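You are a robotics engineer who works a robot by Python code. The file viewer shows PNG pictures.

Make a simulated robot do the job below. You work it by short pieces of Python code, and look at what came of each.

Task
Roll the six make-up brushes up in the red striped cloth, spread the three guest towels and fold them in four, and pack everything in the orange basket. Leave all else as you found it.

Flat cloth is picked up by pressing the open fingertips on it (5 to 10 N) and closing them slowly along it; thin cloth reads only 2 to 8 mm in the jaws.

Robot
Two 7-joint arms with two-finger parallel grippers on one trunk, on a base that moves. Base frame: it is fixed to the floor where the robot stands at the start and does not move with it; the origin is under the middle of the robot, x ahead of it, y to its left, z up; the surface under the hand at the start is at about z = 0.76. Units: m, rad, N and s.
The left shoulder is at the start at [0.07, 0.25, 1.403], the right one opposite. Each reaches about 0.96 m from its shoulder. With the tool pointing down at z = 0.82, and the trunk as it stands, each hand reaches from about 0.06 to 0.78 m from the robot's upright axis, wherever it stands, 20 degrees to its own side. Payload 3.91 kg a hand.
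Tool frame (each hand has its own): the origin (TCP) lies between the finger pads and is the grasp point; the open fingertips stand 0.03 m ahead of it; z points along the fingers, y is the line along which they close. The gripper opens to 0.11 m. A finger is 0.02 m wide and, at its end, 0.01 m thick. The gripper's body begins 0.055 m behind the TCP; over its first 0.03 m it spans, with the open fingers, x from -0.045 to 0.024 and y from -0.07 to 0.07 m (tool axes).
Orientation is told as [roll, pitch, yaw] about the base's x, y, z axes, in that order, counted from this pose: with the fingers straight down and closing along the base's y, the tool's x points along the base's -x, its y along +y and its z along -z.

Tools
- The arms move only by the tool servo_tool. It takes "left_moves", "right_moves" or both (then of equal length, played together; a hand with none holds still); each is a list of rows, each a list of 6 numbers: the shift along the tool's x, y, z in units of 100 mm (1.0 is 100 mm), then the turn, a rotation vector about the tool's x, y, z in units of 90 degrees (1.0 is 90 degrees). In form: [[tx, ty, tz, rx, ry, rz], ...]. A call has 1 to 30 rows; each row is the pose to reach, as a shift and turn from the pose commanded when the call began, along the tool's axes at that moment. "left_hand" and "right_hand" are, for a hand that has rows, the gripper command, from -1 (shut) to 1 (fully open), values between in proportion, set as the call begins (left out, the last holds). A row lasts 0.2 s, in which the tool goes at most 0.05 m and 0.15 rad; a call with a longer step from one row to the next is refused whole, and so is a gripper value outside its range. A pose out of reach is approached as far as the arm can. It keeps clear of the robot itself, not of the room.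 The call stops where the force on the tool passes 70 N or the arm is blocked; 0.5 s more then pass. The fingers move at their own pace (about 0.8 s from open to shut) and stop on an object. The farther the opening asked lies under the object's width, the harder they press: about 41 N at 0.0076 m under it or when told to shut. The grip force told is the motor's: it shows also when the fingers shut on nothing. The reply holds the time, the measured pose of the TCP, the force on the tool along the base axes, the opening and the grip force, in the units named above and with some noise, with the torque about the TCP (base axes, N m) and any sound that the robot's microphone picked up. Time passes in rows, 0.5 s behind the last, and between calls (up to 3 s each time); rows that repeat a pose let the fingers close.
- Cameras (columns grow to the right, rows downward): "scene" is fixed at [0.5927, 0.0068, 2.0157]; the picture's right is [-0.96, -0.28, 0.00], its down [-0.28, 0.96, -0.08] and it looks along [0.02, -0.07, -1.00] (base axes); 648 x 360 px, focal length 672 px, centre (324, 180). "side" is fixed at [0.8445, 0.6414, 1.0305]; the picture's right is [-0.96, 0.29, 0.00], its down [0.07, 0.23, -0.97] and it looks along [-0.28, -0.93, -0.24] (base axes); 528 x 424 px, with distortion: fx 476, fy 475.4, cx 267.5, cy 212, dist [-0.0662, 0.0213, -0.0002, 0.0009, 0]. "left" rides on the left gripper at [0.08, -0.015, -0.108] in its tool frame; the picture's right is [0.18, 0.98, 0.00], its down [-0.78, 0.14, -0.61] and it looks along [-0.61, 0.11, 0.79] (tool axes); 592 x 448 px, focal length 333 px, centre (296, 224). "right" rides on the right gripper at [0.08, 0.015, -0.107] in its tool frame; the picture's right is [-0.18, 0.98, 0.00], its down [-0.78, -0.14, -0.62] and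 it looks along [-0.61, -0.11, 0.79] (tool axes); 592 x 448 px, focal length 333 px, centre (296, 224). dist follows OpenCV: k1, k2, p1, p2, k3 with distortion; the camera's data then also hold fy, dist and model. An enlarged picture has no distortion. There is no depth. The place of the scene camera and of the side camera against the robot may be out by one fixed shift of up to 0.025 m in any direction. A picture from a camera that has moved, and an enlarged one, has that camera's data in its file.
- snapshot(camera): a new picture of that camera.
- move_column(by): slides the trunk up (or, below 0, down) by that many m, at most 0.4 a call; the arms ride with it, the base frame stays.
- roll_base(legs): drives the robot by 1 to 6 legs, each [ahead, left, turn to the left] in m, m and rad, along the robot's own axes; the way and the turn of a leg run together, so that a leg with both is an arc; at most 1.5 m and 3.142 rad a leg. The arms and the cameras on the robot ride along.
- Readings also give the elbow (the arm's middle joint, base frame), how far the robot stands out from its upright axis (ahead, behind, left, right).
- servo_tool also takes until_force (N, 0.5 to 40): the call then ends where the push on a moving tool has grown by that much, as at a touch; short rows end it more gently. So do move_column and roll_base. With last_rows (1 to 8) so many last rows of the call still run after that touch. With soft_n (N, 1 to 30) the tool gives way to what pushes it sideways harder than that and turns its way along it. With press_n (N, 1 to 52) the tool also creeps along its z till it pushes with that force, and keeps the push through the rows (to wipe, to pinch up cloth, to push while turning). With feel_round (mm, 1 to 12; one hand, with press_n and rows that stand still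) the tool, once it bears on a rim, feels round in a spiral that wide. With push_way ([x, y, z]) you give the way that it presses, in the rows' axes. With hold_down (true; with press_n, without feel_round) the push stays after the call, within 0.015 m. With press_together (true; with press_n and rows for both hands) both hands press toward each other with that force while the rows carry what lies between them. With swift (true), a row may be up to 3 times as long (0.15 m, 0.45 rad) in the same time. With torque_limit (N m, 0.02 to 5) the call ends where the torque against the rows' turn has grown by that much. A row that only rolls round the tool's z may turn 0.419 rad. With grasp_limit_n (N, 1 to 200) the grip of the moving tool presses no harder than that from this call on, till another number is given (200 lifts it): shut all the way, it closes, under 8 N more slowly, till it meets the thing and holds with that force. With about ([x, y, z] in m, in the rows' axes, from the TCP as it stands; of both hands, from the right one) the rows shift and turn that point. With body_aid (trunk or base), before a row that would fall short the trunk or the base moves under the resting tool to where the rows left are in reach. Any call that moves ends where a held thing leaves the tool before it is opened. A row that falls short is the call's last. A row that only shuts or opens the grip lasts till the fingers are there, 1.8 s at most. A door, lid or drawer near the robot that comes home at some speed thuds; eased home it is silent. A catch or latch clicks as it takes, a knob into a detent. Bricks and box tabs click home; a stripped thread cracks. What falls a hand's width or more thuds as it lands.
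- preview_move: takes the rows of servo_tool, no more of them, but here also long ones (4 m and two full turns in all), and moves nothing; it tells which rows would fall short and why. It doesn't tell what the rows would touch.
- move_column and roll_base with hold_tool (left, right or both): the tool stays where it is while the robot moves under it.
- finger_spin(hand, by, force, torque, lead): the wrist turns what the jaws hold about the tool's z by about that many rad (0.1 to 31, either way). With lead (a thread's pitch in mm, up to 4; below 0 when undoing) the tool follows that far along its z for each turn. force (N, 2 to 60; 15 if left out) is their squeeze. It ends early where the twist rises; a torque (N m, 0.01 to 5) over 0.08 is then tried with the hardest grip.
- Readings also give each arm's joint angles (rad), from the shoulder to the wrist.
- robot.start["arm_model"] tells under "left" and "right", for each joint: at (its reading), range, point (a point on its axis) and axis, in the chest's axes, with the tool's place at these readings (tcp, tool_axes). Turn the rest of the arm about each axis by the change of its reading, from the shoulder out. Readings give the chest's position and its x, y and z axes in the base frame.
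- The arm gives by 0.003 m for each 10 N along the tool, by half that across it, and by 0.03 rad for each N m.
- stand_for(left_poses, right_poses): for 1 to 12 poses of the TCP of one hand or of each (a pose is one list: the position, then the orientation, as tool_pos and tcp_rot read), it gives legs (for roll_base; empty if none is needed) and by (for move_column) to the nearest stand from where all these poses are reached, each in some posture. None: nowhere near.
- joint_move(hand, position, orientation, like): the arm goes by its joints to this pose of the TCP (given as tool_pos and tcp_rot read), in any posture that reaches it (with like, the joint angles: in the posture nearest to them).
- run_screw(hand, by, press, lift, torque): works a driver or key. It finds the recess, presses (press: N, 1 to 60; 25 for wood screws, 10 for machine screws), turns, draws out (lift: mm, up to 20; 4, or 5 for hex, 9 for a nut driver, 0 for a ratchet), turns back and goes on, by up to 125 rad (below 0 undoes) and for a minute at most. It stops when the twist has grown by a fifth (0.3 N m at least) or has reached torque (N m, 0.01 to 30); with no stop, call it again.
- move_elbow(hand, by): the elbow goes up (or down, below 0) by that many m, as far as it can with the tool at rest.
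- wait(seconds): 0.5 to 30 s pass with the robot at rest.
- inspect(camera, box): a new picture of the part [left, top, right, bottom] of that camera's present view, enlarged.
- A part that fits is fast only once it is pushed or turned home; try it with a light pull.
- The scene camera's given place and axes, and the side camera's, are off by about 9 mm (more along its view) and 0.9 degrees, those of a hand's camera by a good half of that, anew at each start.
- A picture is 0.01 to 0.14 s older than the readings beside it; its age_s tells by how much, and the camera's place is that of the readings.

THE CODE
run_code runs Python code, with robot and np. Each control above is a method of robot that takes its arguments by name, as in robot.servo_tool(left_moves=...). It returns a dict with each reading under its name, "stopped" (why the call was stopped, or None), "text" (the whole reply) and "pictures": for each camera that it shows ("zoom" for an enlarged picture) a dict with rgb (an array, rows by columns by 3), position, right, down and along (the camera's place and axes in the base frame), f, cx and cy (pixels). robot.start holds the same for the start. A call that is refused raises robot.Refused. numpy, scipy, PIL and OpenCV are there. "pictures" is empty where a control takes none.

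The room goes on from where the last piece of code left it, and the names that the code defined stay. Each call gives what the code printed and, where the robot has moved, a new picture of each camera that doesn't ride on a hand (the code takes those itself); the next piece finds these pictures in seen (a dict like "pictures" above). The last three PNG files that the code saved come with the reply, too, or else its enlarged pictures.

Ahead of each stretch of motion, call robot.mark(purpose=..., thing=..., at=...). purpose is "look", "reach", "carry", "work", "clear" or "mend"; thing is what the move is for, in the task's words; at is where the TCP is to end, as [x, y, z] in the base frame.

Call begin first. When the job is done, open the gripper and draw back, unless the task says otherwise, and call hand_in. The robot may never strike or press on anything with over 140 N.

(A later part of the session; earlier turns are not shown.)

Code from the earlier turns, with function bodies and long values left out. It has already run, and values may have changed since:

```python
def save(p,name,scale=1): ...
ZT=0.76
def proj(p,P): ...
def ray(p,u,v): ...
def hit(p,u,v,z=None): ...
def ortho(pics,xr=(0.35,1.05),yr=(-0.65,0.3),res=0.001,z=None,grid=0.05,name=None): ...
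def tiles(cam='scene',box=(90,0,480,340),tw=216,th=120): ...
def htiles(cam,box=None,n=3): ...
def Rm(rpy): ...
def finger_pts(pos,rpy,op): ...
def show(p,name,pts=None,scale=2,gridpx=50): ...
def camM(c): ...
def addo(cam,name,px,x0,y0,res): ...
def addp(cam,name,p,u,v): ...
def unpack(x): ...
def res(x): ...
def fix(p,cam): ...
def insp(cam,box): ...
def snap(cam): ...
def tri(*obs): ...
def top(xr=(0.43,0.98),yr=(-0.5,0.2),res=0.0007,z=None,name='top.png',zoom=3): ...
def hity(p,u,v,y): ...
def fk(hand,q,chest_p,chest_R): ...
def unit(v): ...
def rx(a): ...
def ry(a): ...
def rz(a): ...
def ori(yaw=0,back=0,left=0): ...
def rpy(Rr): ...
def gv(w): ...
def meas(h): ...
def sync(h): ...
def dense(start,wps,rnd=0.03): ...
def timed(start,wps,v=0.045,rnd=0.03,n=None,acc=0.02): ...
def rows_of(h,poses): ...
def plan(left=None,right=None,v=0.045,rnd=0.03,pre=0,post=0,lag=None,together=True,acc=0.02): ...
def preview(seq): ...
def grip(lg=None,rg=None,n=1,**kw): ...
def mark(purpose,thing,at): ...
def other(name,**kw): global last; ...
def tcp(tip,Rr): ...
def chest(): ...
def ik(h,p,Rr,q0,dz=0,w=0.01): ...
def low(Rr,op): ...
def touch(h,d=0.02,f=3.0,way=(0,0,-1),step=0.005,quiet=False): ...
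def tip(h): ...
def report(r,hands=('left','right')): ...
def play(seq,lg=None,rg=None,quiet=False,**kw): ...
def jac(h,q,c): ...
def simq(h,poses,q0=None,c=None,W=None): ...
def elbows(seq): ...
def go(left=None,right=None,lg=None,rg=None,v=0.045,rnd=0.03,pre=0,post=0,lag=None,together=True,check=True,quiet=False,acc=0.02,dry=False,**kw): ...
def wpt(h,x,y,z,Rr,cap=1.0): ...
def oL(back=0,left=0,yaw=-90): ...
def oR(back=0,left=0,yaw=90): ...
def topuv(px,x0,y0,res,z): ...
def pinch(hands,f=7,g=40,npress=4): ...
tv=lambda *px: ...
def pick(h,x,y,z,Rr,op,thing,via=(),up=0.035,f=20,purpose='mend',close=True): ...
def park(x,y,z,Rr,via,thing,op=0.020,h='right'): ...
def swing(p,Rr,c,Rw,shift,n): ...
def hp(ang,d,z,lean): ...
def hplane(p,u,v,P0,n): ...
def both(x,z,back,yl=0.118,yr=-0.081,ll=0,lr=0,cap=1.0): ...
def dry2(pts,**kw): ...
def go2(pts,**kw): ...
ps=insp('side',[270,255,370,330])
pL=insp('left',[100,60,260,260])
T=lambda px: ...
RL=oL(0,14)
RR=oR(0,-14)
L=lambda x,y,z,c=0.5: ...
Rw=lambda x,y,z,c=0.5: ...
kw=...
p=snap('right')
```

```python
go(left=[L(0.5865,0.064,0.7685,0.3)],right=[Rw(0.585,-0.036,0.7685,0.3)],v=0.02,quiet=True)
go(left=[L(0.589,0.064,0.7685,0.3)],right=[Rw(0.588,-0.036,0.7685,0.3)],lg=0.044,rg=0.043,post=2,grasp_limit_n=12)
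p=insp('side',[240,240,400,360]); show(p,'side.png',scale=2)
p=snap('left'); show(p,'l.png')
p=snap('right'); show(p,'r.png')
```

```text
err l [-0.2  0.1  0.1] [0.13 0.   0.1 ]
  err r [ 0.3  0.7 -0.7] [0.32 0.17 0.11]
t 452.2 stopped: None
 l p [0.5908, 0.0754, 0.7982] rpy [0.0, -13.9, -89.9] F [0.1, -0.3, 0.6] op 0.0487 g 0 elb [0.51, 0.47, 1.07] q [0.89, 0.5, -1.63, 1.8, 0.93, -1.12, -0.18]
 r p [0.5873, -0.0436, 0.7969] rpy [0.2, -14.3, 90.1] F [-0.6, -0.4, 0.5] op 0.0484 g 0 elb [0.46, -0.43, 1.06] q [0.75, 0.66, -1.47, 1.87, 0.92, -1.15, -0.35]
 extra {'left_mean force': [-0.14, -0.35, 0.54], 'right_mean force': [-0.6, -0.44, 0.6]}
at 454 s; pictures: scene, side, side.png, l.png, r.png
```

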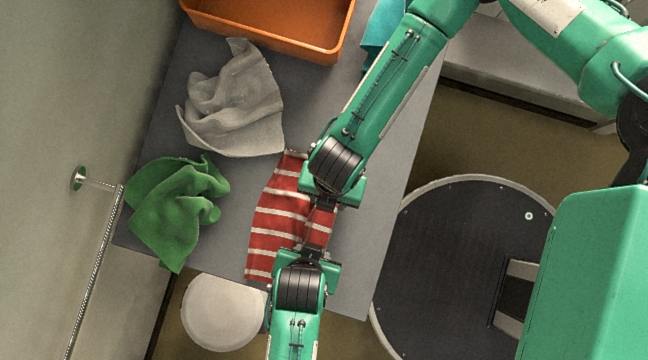

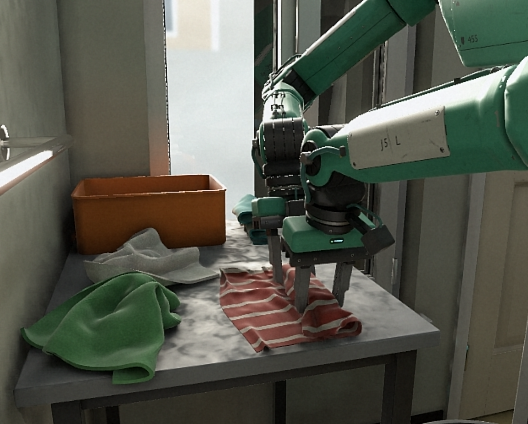

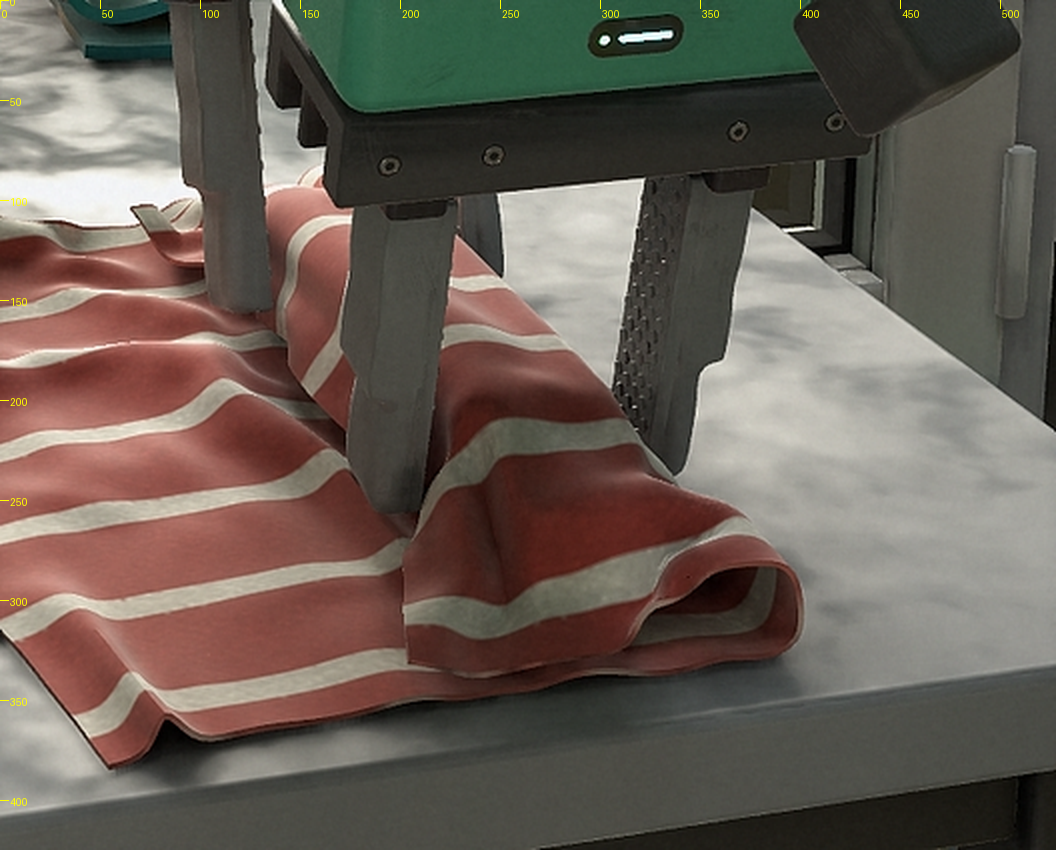

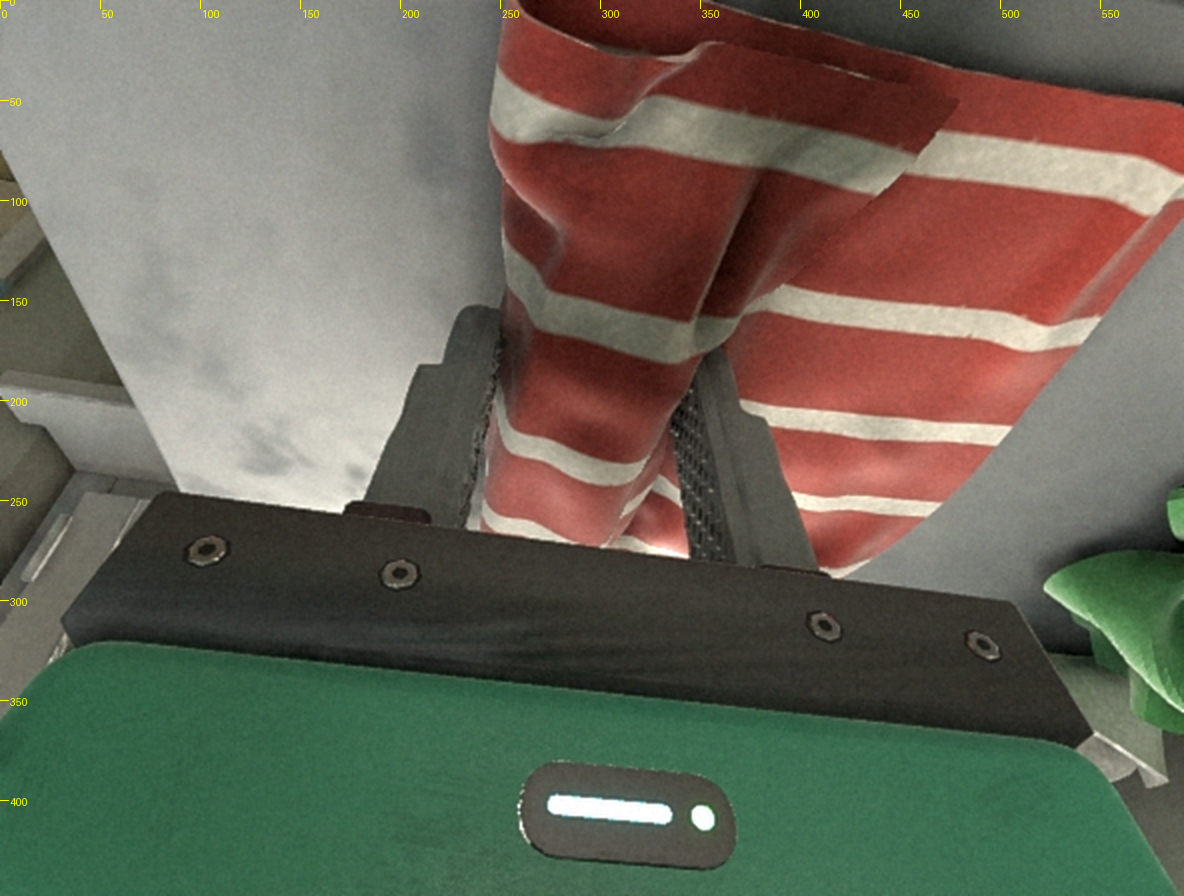

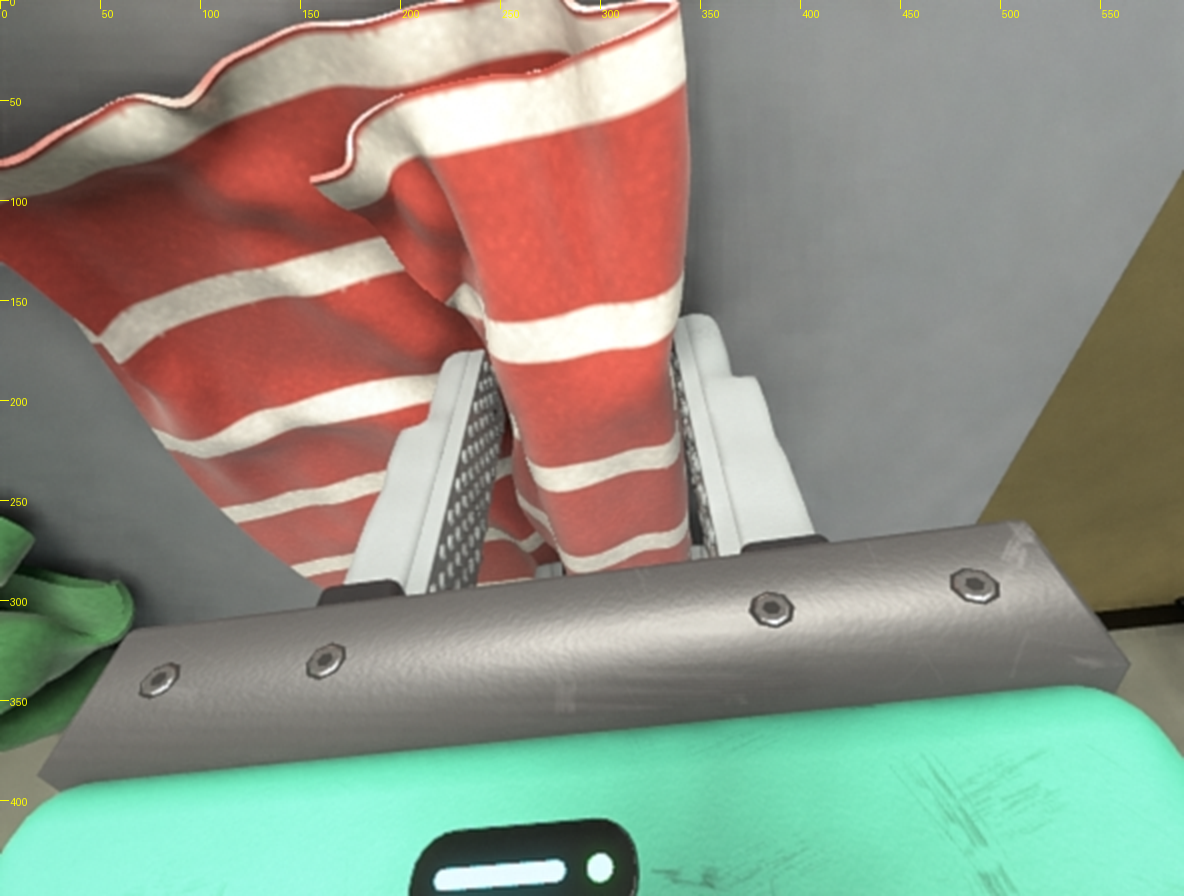

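```python
gL=wpt('left',0.691,0.110,ZT+0.005,oL(0,0,-87),0.4); gR=wpt('right',0.685,-0.072,ZT+0.005,oR(0,0,82),0.4)
mark('reach','red striped cloth',gL[0])
go(left=[L(0.593,0.066,0.812)],right=[Rw(0.592,-0.038,0.812)],lg=0.066,rg=0.066,pre=2,grasp_limit_n=200,quiet=True)
go(left=[(gL[0]+[0,0,0.03],gL[1])],right=[(gR[0]+[0,0,0.03],gR[1])],lg=0.020,rg=0.020,quiet=True)
p=insp('side',[200,240,400,370]); show(p,'side.png',scale=2)
top((0.52,0.74),(-0.13,0.16),0.00025,0.785,name='top.png',zoom=6)
pL=snap('left'); pR=snap('right')
ortho([pL],(0.62,0.74),(0.02,0.17),0.0002,z=0.765,grid=0.01,name='ol.png')
ortho([pR],(0.62,0.74),(-0.14,0.01),0.0002,z=0.765,grid=0.01,name='or.png')
from PIL import Image
a,b=Image.open('ol.png'),Image.open('or.png'); im=Image.new('RGB',(a.width+b.width,a.height)); im.paste(a,(0,0)); im.paste(b,(a.width,0)); im.save('o2.png')
Image.open('side.png').save('side2.png'); Image.open('top.png').save('top2.png')
```

```text
at 458 s; pictures: scene, side, o2.png, side2.png, top2.png
```

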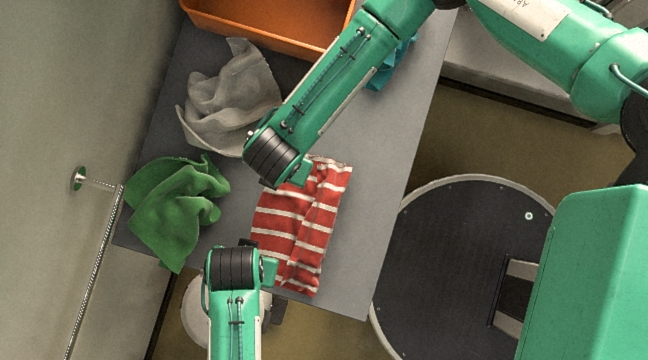

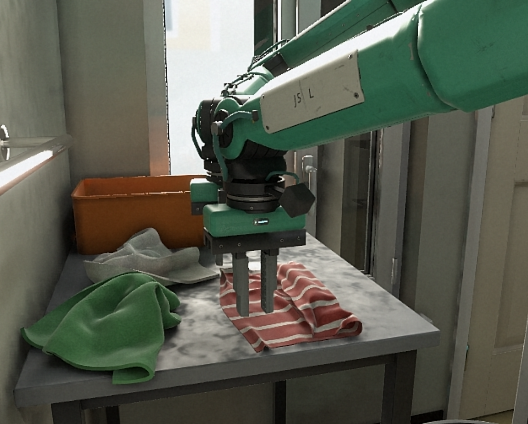

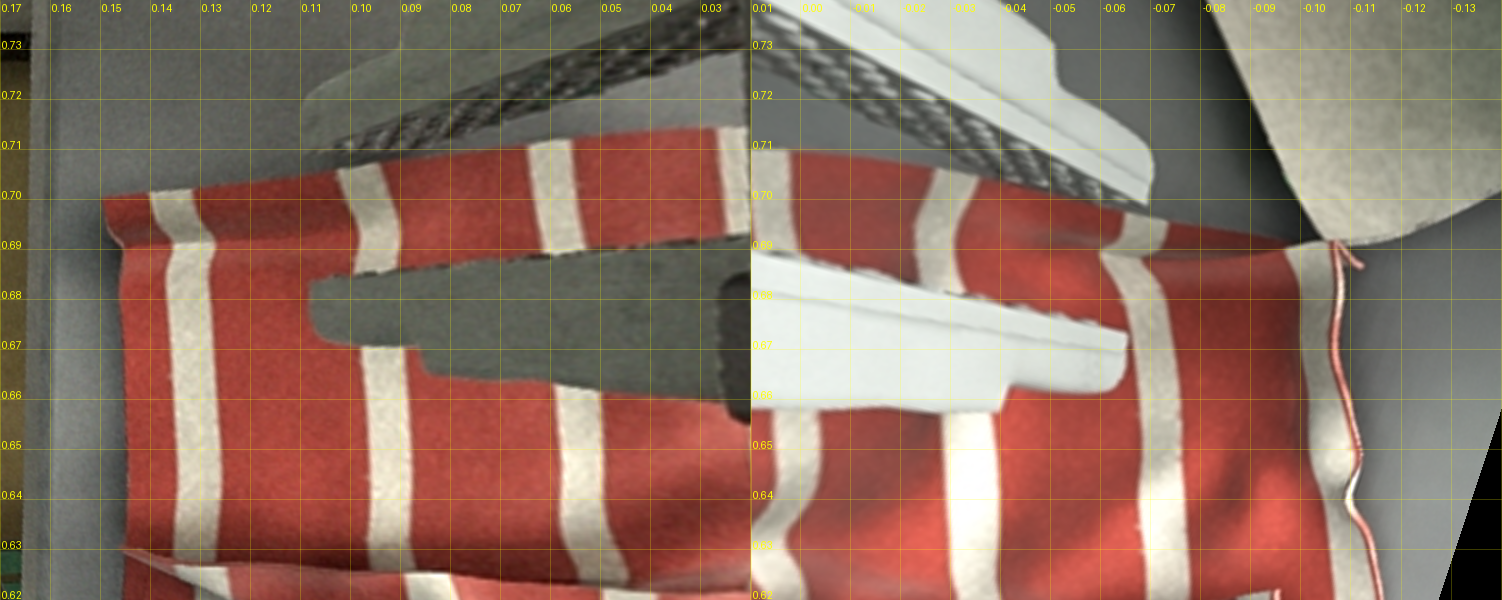

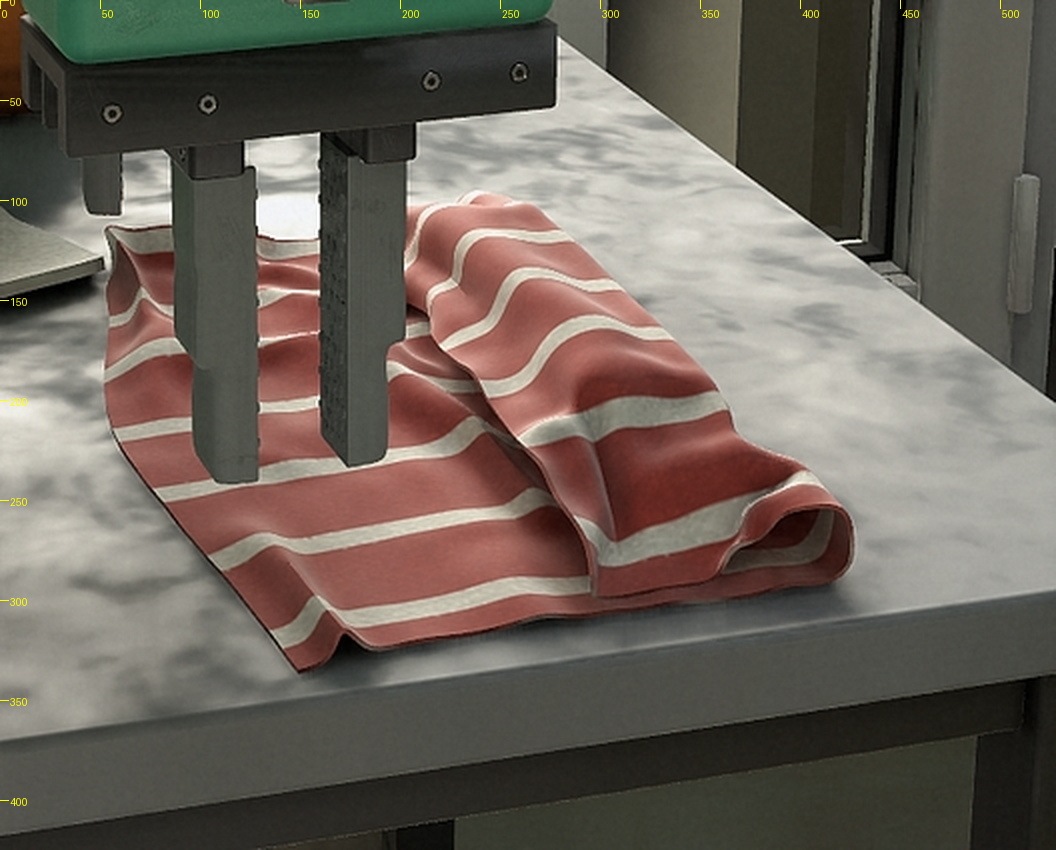

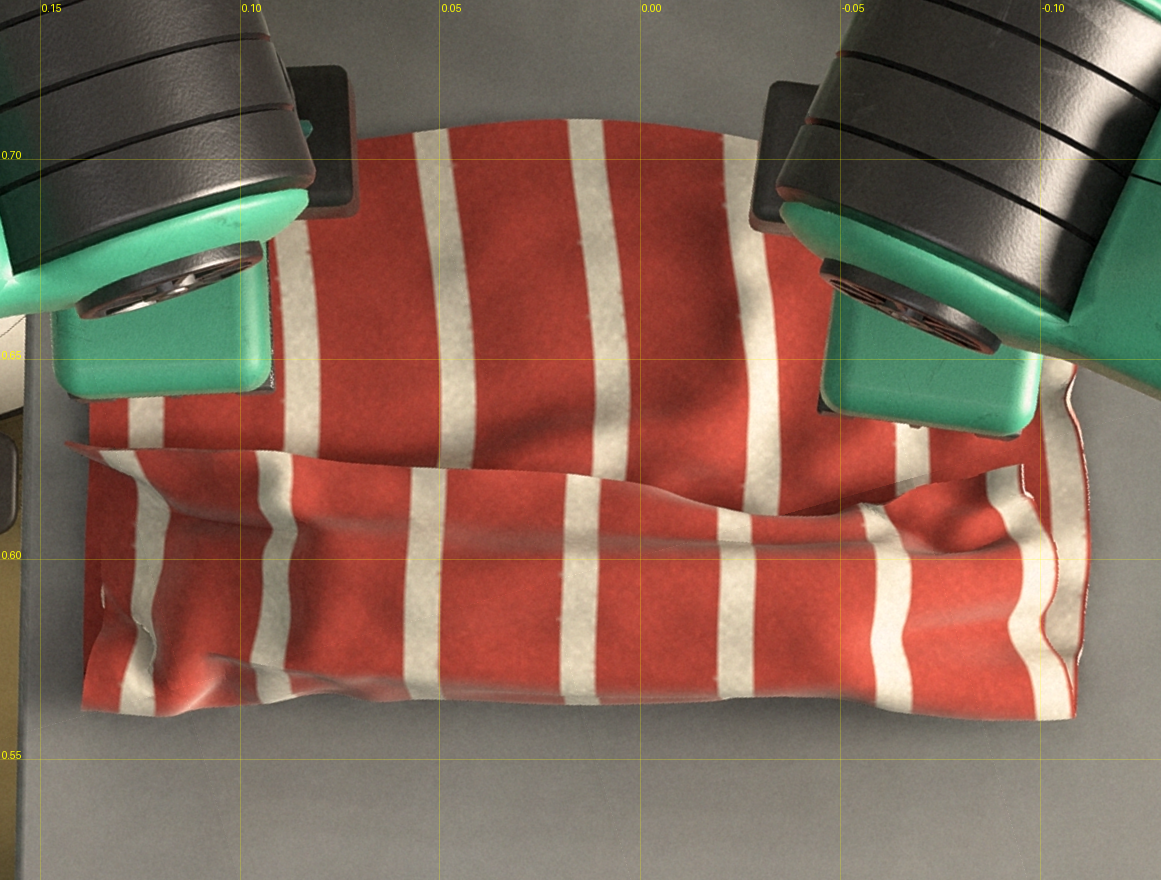

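```python
go(left=[gL],right=[gR],quiet=True)
pinch(('left','right'))
yl,yr=0.110,-0.075
mark('work','red striped cloth',both(0.562,0.795,30,yl,yr)[0][0])
go2([(0.678,0.800,5,yl,yr),(0.650,0.827,12,yl,yr),(0.612,0.838,20,yl,yr),(0.578,0.825,27,yl,yr),(0.564,0.803,32,yl,yr)],v=0.02,rnd=0.012)
p=insp('side',[240,240,400,360]); show(p,'side.png',scale=2)
p=snap('left'); show(p,'l.png')
top((0.50,0.68),(-0.13,0.16),0.00025,0.785,name='top.png',zoom=6)
```

```text
t 459.8 stopped: None
 l p [0.6933, 0.114, 0.7917] rpy [0.3, 0.1, -86.9] F [0.0, 0.3, 6.8] op 0.0196 g 0 elb [0.55, 0.44, 1.1] q [1.01, 0.4, -1.64, 1.51, 1.04, -1.27, -0.3]
 r p [0.6846, -0.0728, 0.7905] rpy [0.0, 0.1, 81.9] F [-1.7, -2.0, 10.3] op 0.0199 g 0 elb [0.51, -0.38, 1.08] q [0.88, 0.53, -1.47, 1.59, 0.96, -1.34, -0.32]
 extra {'left_mean force': [-0.32, 0.15, 3.1], 'right_mean force': [-0.36, -0.57, 2.56]}
  err l [ 0.5 -0.5  0. ] [-0.36  0.27 -0.  ]
  err r [-0.2  0.3  0. ] [ 0.08 -0.24  0.06]
t 465.7 stopped: None
 l p [0.6938, 0.1135, 0.7917] rpy [0.0, -0.2, -86.9] F [-0.1, 0.3, 7.7] op 0.0022 g 13 elb [0.55, 0.44, 1.1] q [1.01, 0.4, -1.63, 1.51, 1.05, -1.27, -0.31]
 r p [0.6844, -0.0725, 0.7905] rpy [-0.2, 0.0, 82.0] F [-0.7, -1.3, 5.8] op 0.0025 g 11 elb [0.51, -0.38, 1.08] q [0.88, 0.53, -1.47, 1.59, 0.96, -1.34, -0.32]
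 extra {'left_mean force': [-0.06, 0.14, 7.34], 'right_mean force': [-1.03, -1.18, 6.98]}
  err l [-1.5 -0.3 -1.9] [ 0.11 -0.2  -0.01]
  err r [ 0.2 -1.1 -2.5] [0.17 0.37 0.07]
t 468.3 stopped: None
 l p [0.5486, 0.1137, 0.827] rpy [32.2, 0.1, -90.0] F [-0.5, -1.5, 0.6] op 0.0022 g 12 elb [0.51, 0.47, 1.07] q [0.88, 0.49, -1.88, 2.09, 0.16, -1.53, 0.27]
 r p [0.5473, -0.0771, 0.8259] rpy [-31.6, -0.2, 90.1] F [-0.5, 1.2, -1.0] op 0.0025 g 11 elb [0.44, -0.44, 1.06] q [0.7, 0.7, -1.69, 2.16, 0.07, -1.45, 0.08]
at 468 s; pictures: scene, side, side.png, l.png, top.png
```

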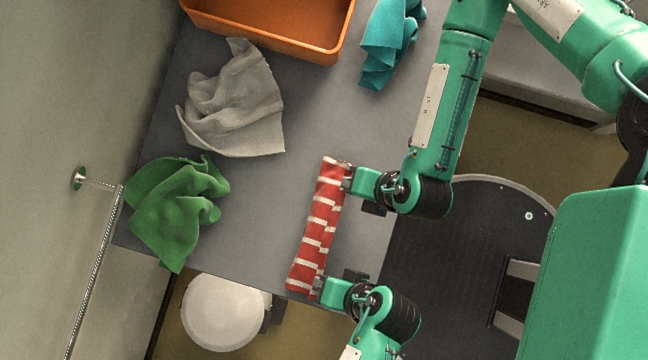

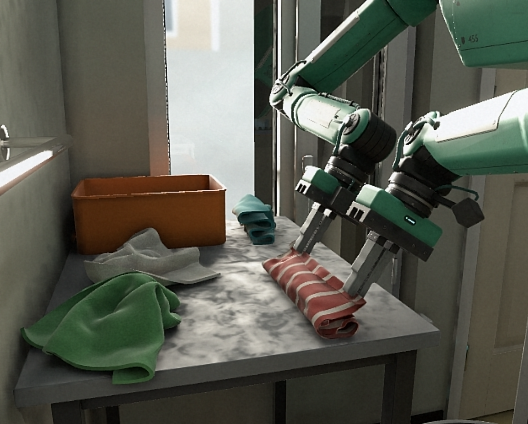

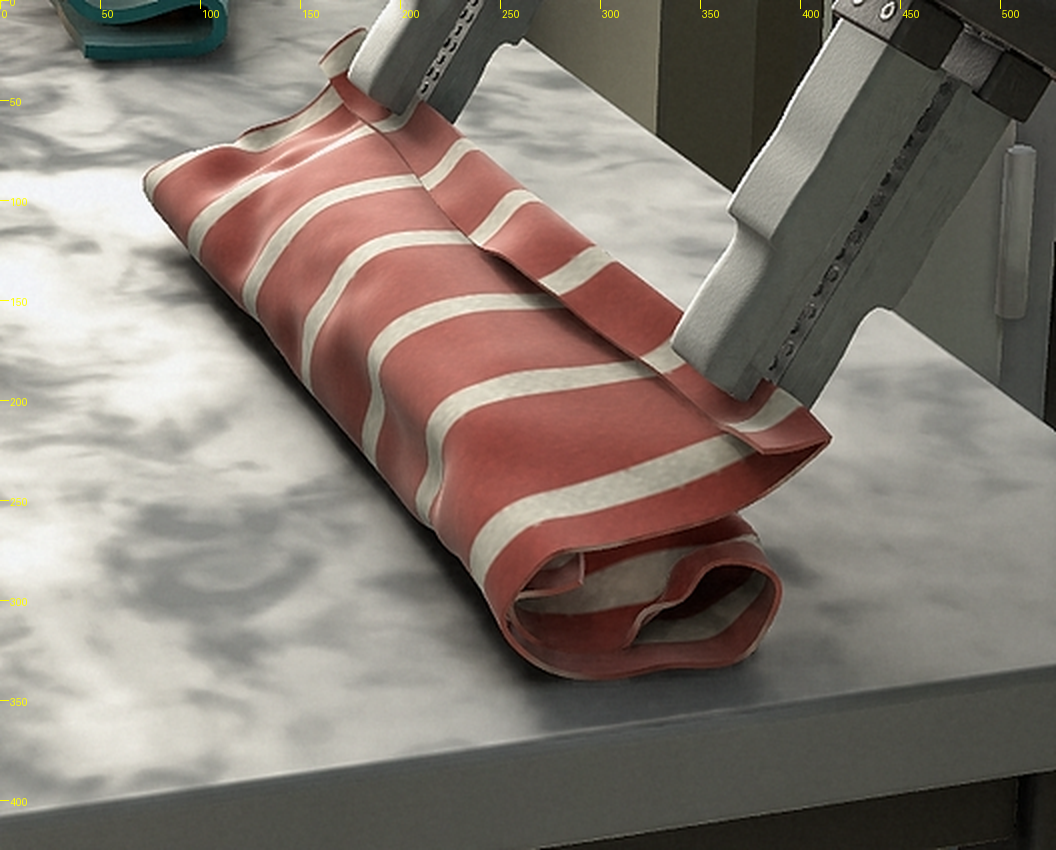

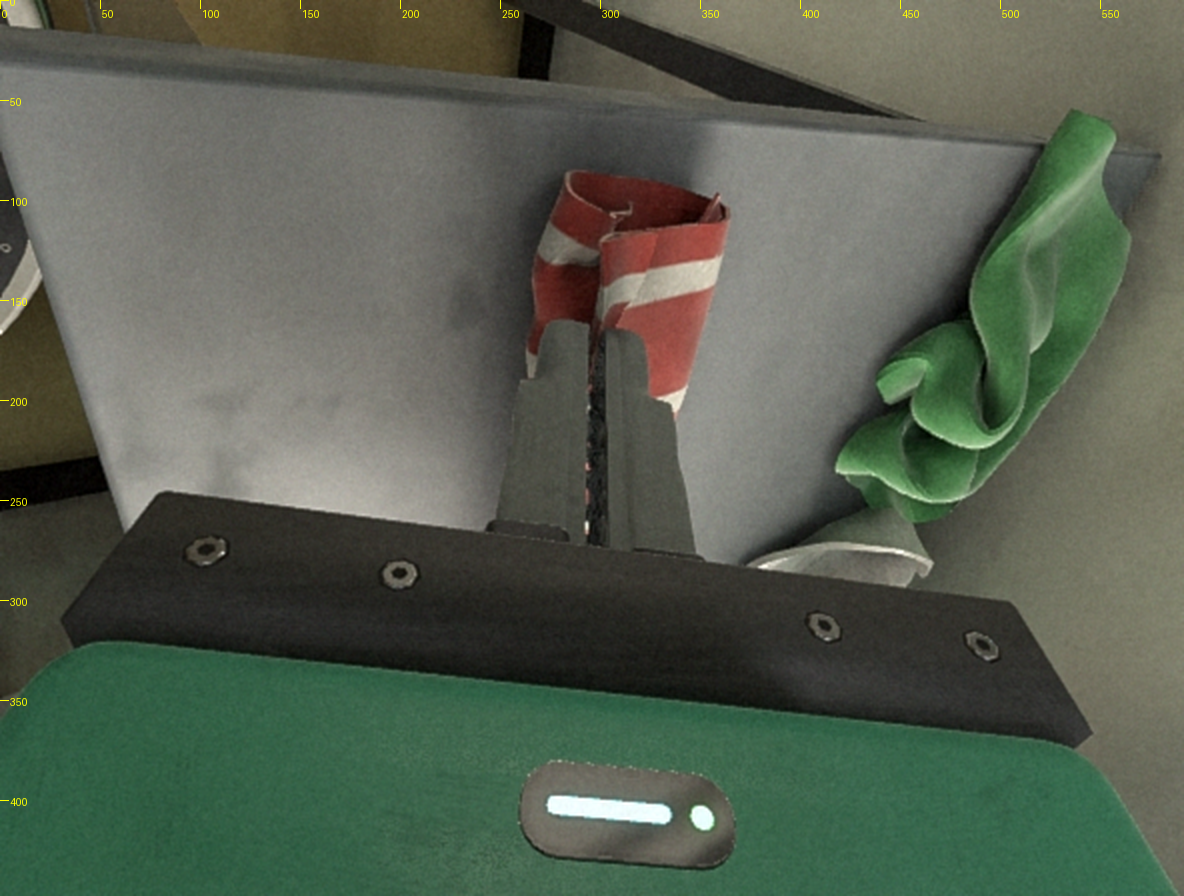

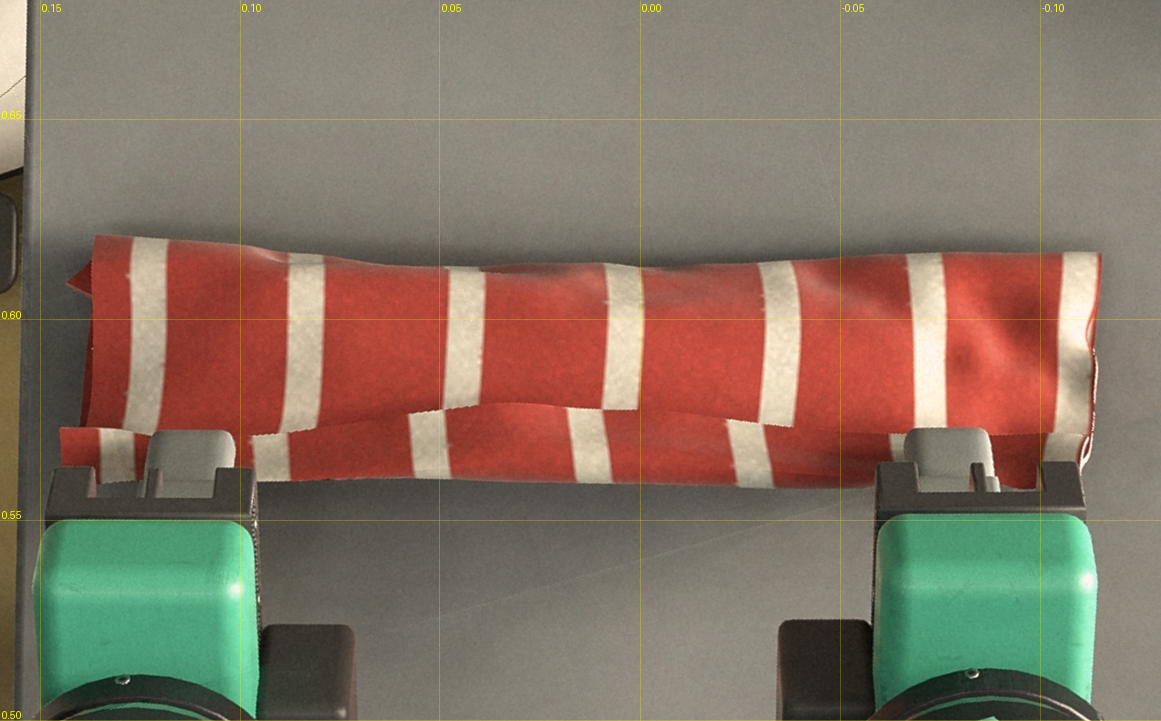

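```python
import inspect as _i
print(tip('left'), tip('right'))
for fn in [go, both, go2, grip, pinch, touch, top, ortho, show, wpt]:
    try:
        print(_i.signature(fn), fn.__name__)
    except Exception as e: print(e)
s=snap('side'); show(s,'a.png')
top((0.48,0.70),(-0.18,0.20),0.0005,0.79,name='top.png',zoom=3)
l=snap('left'); show(l,'b.png')
```

```text
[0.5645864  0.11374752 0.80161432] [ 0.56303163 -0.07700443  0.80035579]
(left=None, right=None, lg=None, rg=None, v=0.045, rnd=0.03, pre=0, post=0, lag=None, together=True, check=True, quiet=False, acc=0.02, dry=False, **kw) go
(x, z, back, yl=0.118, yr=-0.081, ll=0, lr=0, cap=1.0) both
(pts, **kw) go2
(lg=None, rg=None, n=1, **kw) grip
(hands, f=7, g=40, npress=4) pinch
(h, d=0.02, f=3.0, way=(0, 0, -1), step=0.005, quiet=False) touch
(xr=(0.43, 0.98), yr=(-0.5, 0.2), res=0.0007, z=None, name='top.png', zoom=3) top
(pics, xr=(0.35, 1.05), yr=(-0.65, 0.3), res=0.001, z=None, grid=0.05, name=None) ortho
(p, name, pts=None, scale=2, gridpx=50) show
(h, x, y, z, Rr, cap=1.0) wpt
at 468 s; pictures: a.png, top.png, b.png
```

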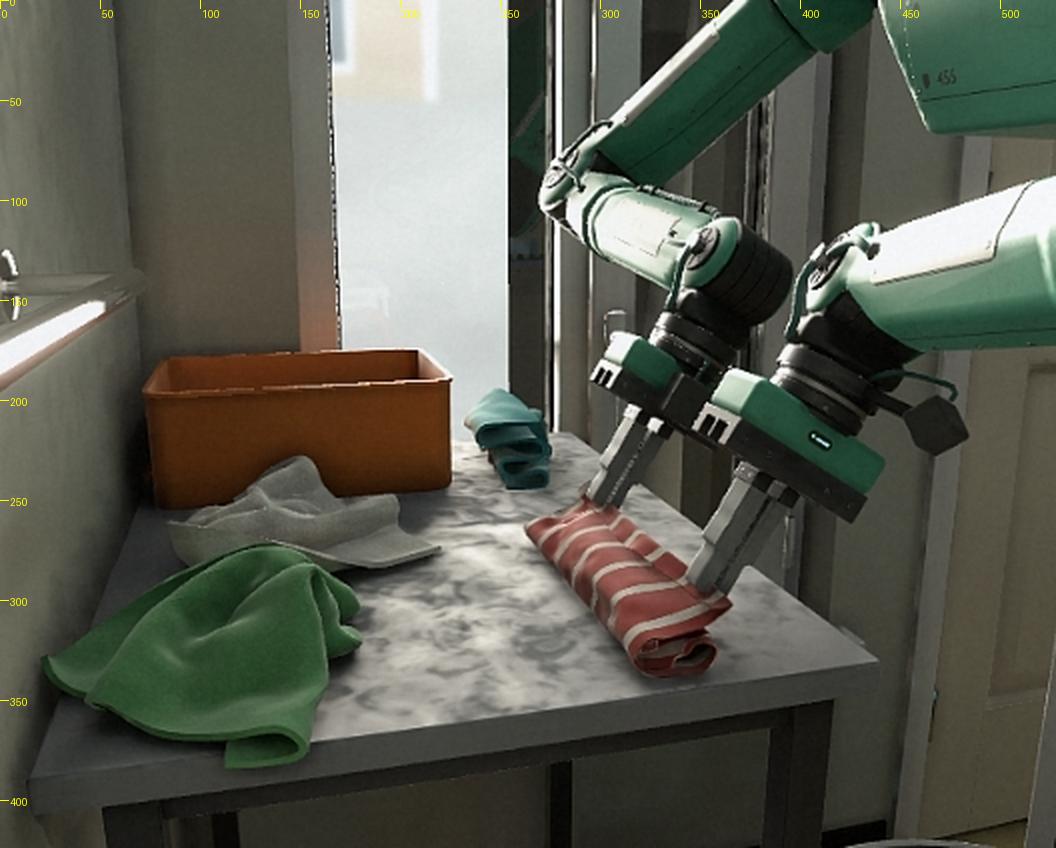

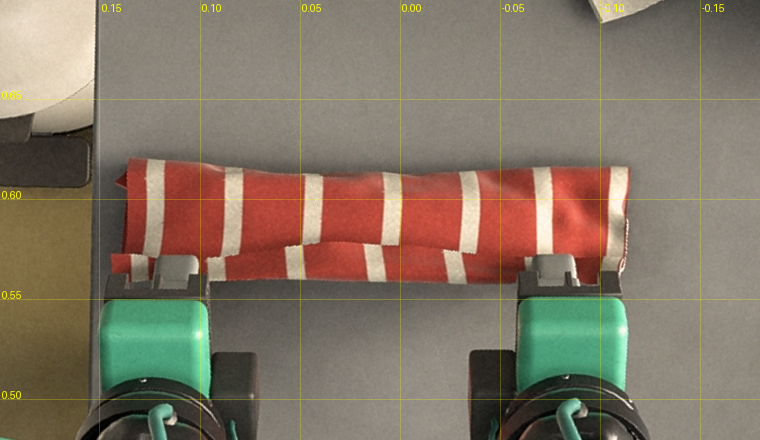

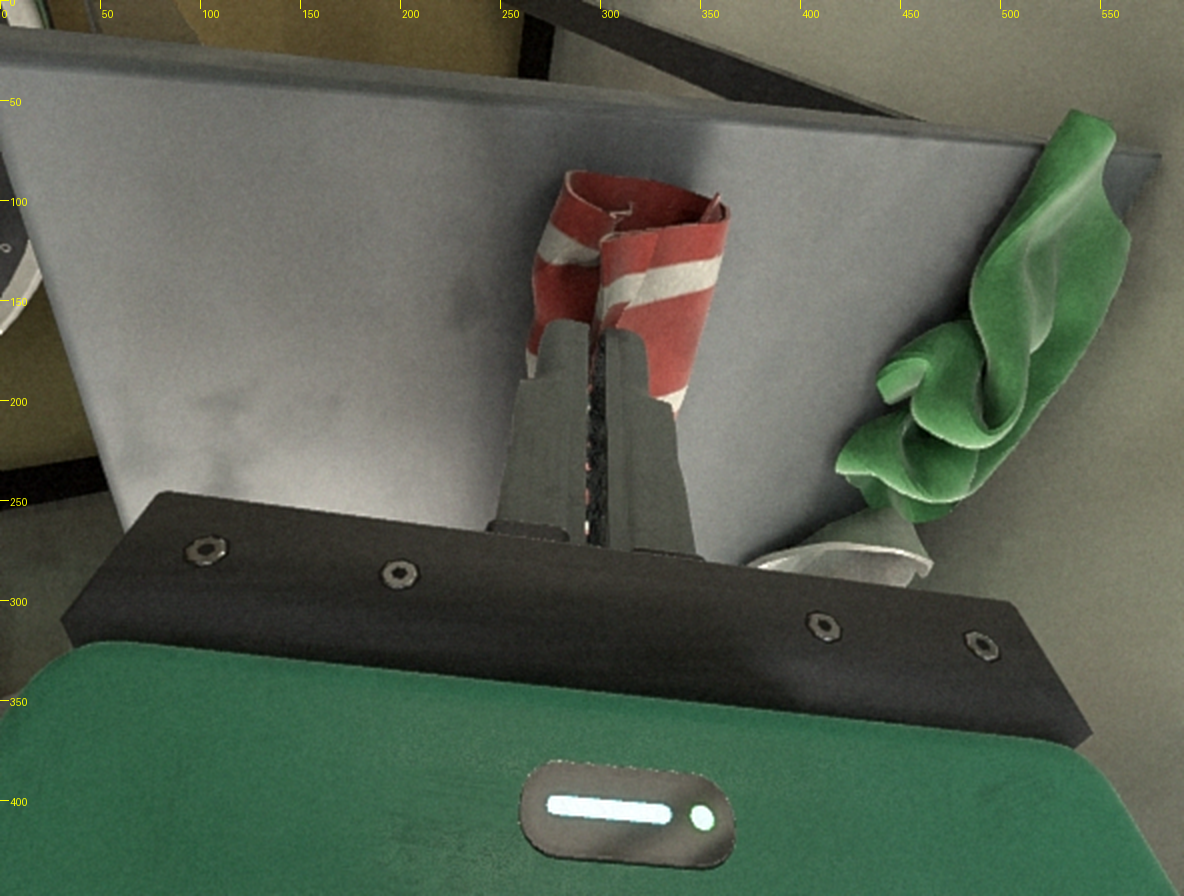

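```python
mark('work','red striped cloth',[0.545,0.110,0.81])
r=go2([(0.557,0.795,32,0.110,-0.075),(0.555,0.785,30,0.110,-0.075)],v=0.01)
s=insp('side',[250,220,400,350]); show(s,'a.png',scale=1)
top((0.48,0.70),(-0.18,0.20),0.0005,0.785,name='top.png',zoom=3)
```

```text
err l [ 0.8  0.4 -0.9] [ 0.4   0.09 -0.01]
  err r [-0.2 -0.1  0.2] [0.29 0.38 0.13]
t 469.3 stopped: None
 l p [0.5428, 0.1144, 0.8106] rpy [29.9, 0.4, -90.0] F [-0.3, -1.4, 0.8] op 0.0022 g 13 elb [0.5, 0.47, 1.06] q [0.86, 0.48, -1.88, 2.06, 0.18, -1.51, 0.26]
 r p [0.5388, -0.0761, 0.8112] rpy [-29.6, -0.3, 90.1] F [-0.4, 1.3, -0.8] op 0.0025 g 11 elb [0.43, -0.44, 1.05] q [0.68, 0.69, -1.69, 2.13, 0.08, -1.43, 0.08]
at 469 s; pictures: scene, side, a.png, top.png
```

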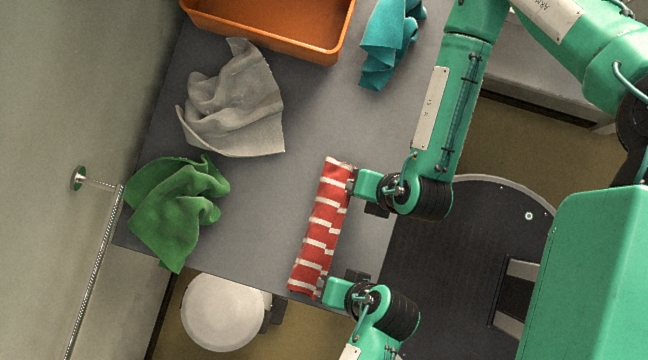

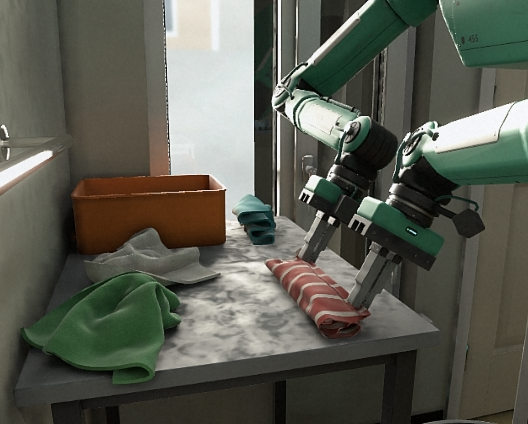

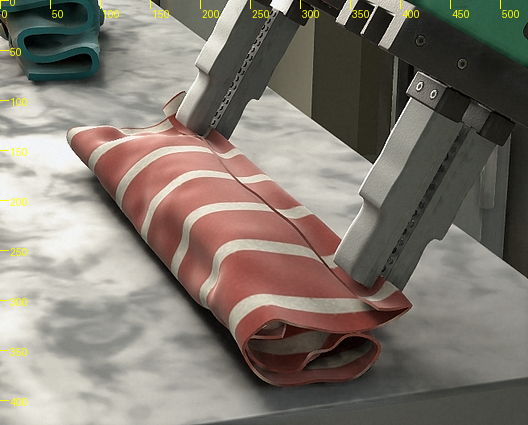

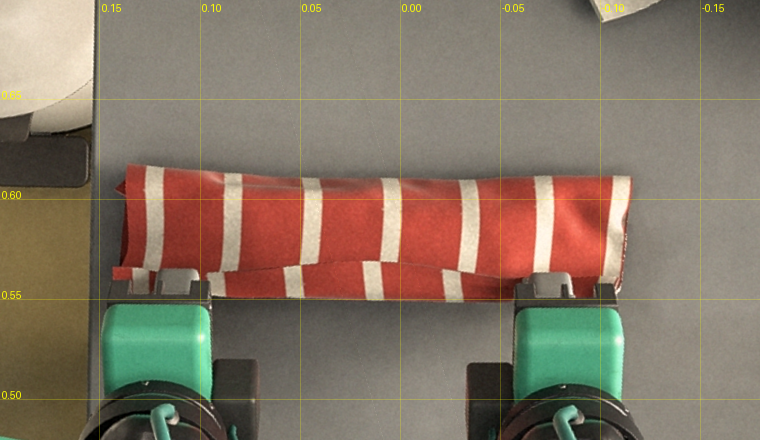

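```python
mark('clear','red striped cloth',[0.55,0.09,0.86])
r=grip(lg=0.012,rg=0.012,n=1)
r=go2([(0.545,0.805,30,0.110,-0.075),(0.540,0.835,20,0.110,-0.075)],v=0.02)
s=insp('side',[250,220,400,350]); show(s,'a.png',scale=2)
top((0.48,0.70),(-0.18,0.20),0.0005,0.785,name='top.png',zoom=3)
l=snap('left'); show(l,'b.png')
```

```text
err l [-0.3 -0.4  0.3] [ 0.4   0.21 -0.01]
  err r [0.6 0.  0.5] [0.29 0.38 0.13]
t 474.6 stopped: None
 l p [0.5425, 0.114, 0.8109] rpy [29.8, 0.4, -90.0] F [-0.5, -0.4, 0.6] op 0.0123 g 0 elb [0.5, 0.47, 1.06] q [0.86, 0.48, -1.88, 2.06, 0.19, -1.51, 0.26]
 r p [0.5394, -0.0761, 0.8117] rpy [-29.6, -0.3, 90.1] F [-0.3, -0.1, -1.1] op 0.0123 g 0 elb [0.43, -0.44, 1.05] q [0.68, 0.69, -1.69, 2.14, 0.09, -1.43, 0.08]
 extra {'left_mean force': [-0.42, -0.43, 0.62], 'right_mean force': [-0.34, 0.01, -1.17]}
  err l [0.1 0.  0.3] [ 0.    0.   -0.18]
  err r [-0.   0.1 -0.5] [-0.12  0.4   0.18]
t 476.2 stopped: None
 l p [0.5318, 0.114, 0.864] rpy [20.0, 0.0, -90.2] F [-0.7, -0.3, 0.3] op 0.0123 g 0 elb [0.52, 0.48, 1.09] q [0.93, 0.51, -1.78, 2.17, 0.47, -1.56, 0.2]
 r p [0.5287, -0.0759, 0.8627] rpy [-19.6, 0.1, 90.2] F [-0.4, 0.2, -1.0] op 0.0123 g 0 elb [0.45, -0.44, 1.07] q [0.75, 0.71, -1.6, 2.25, 0.39, -1.54, 0.01]
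at 476 s; pictures: scene, side, a.png, top.png, b.png
```

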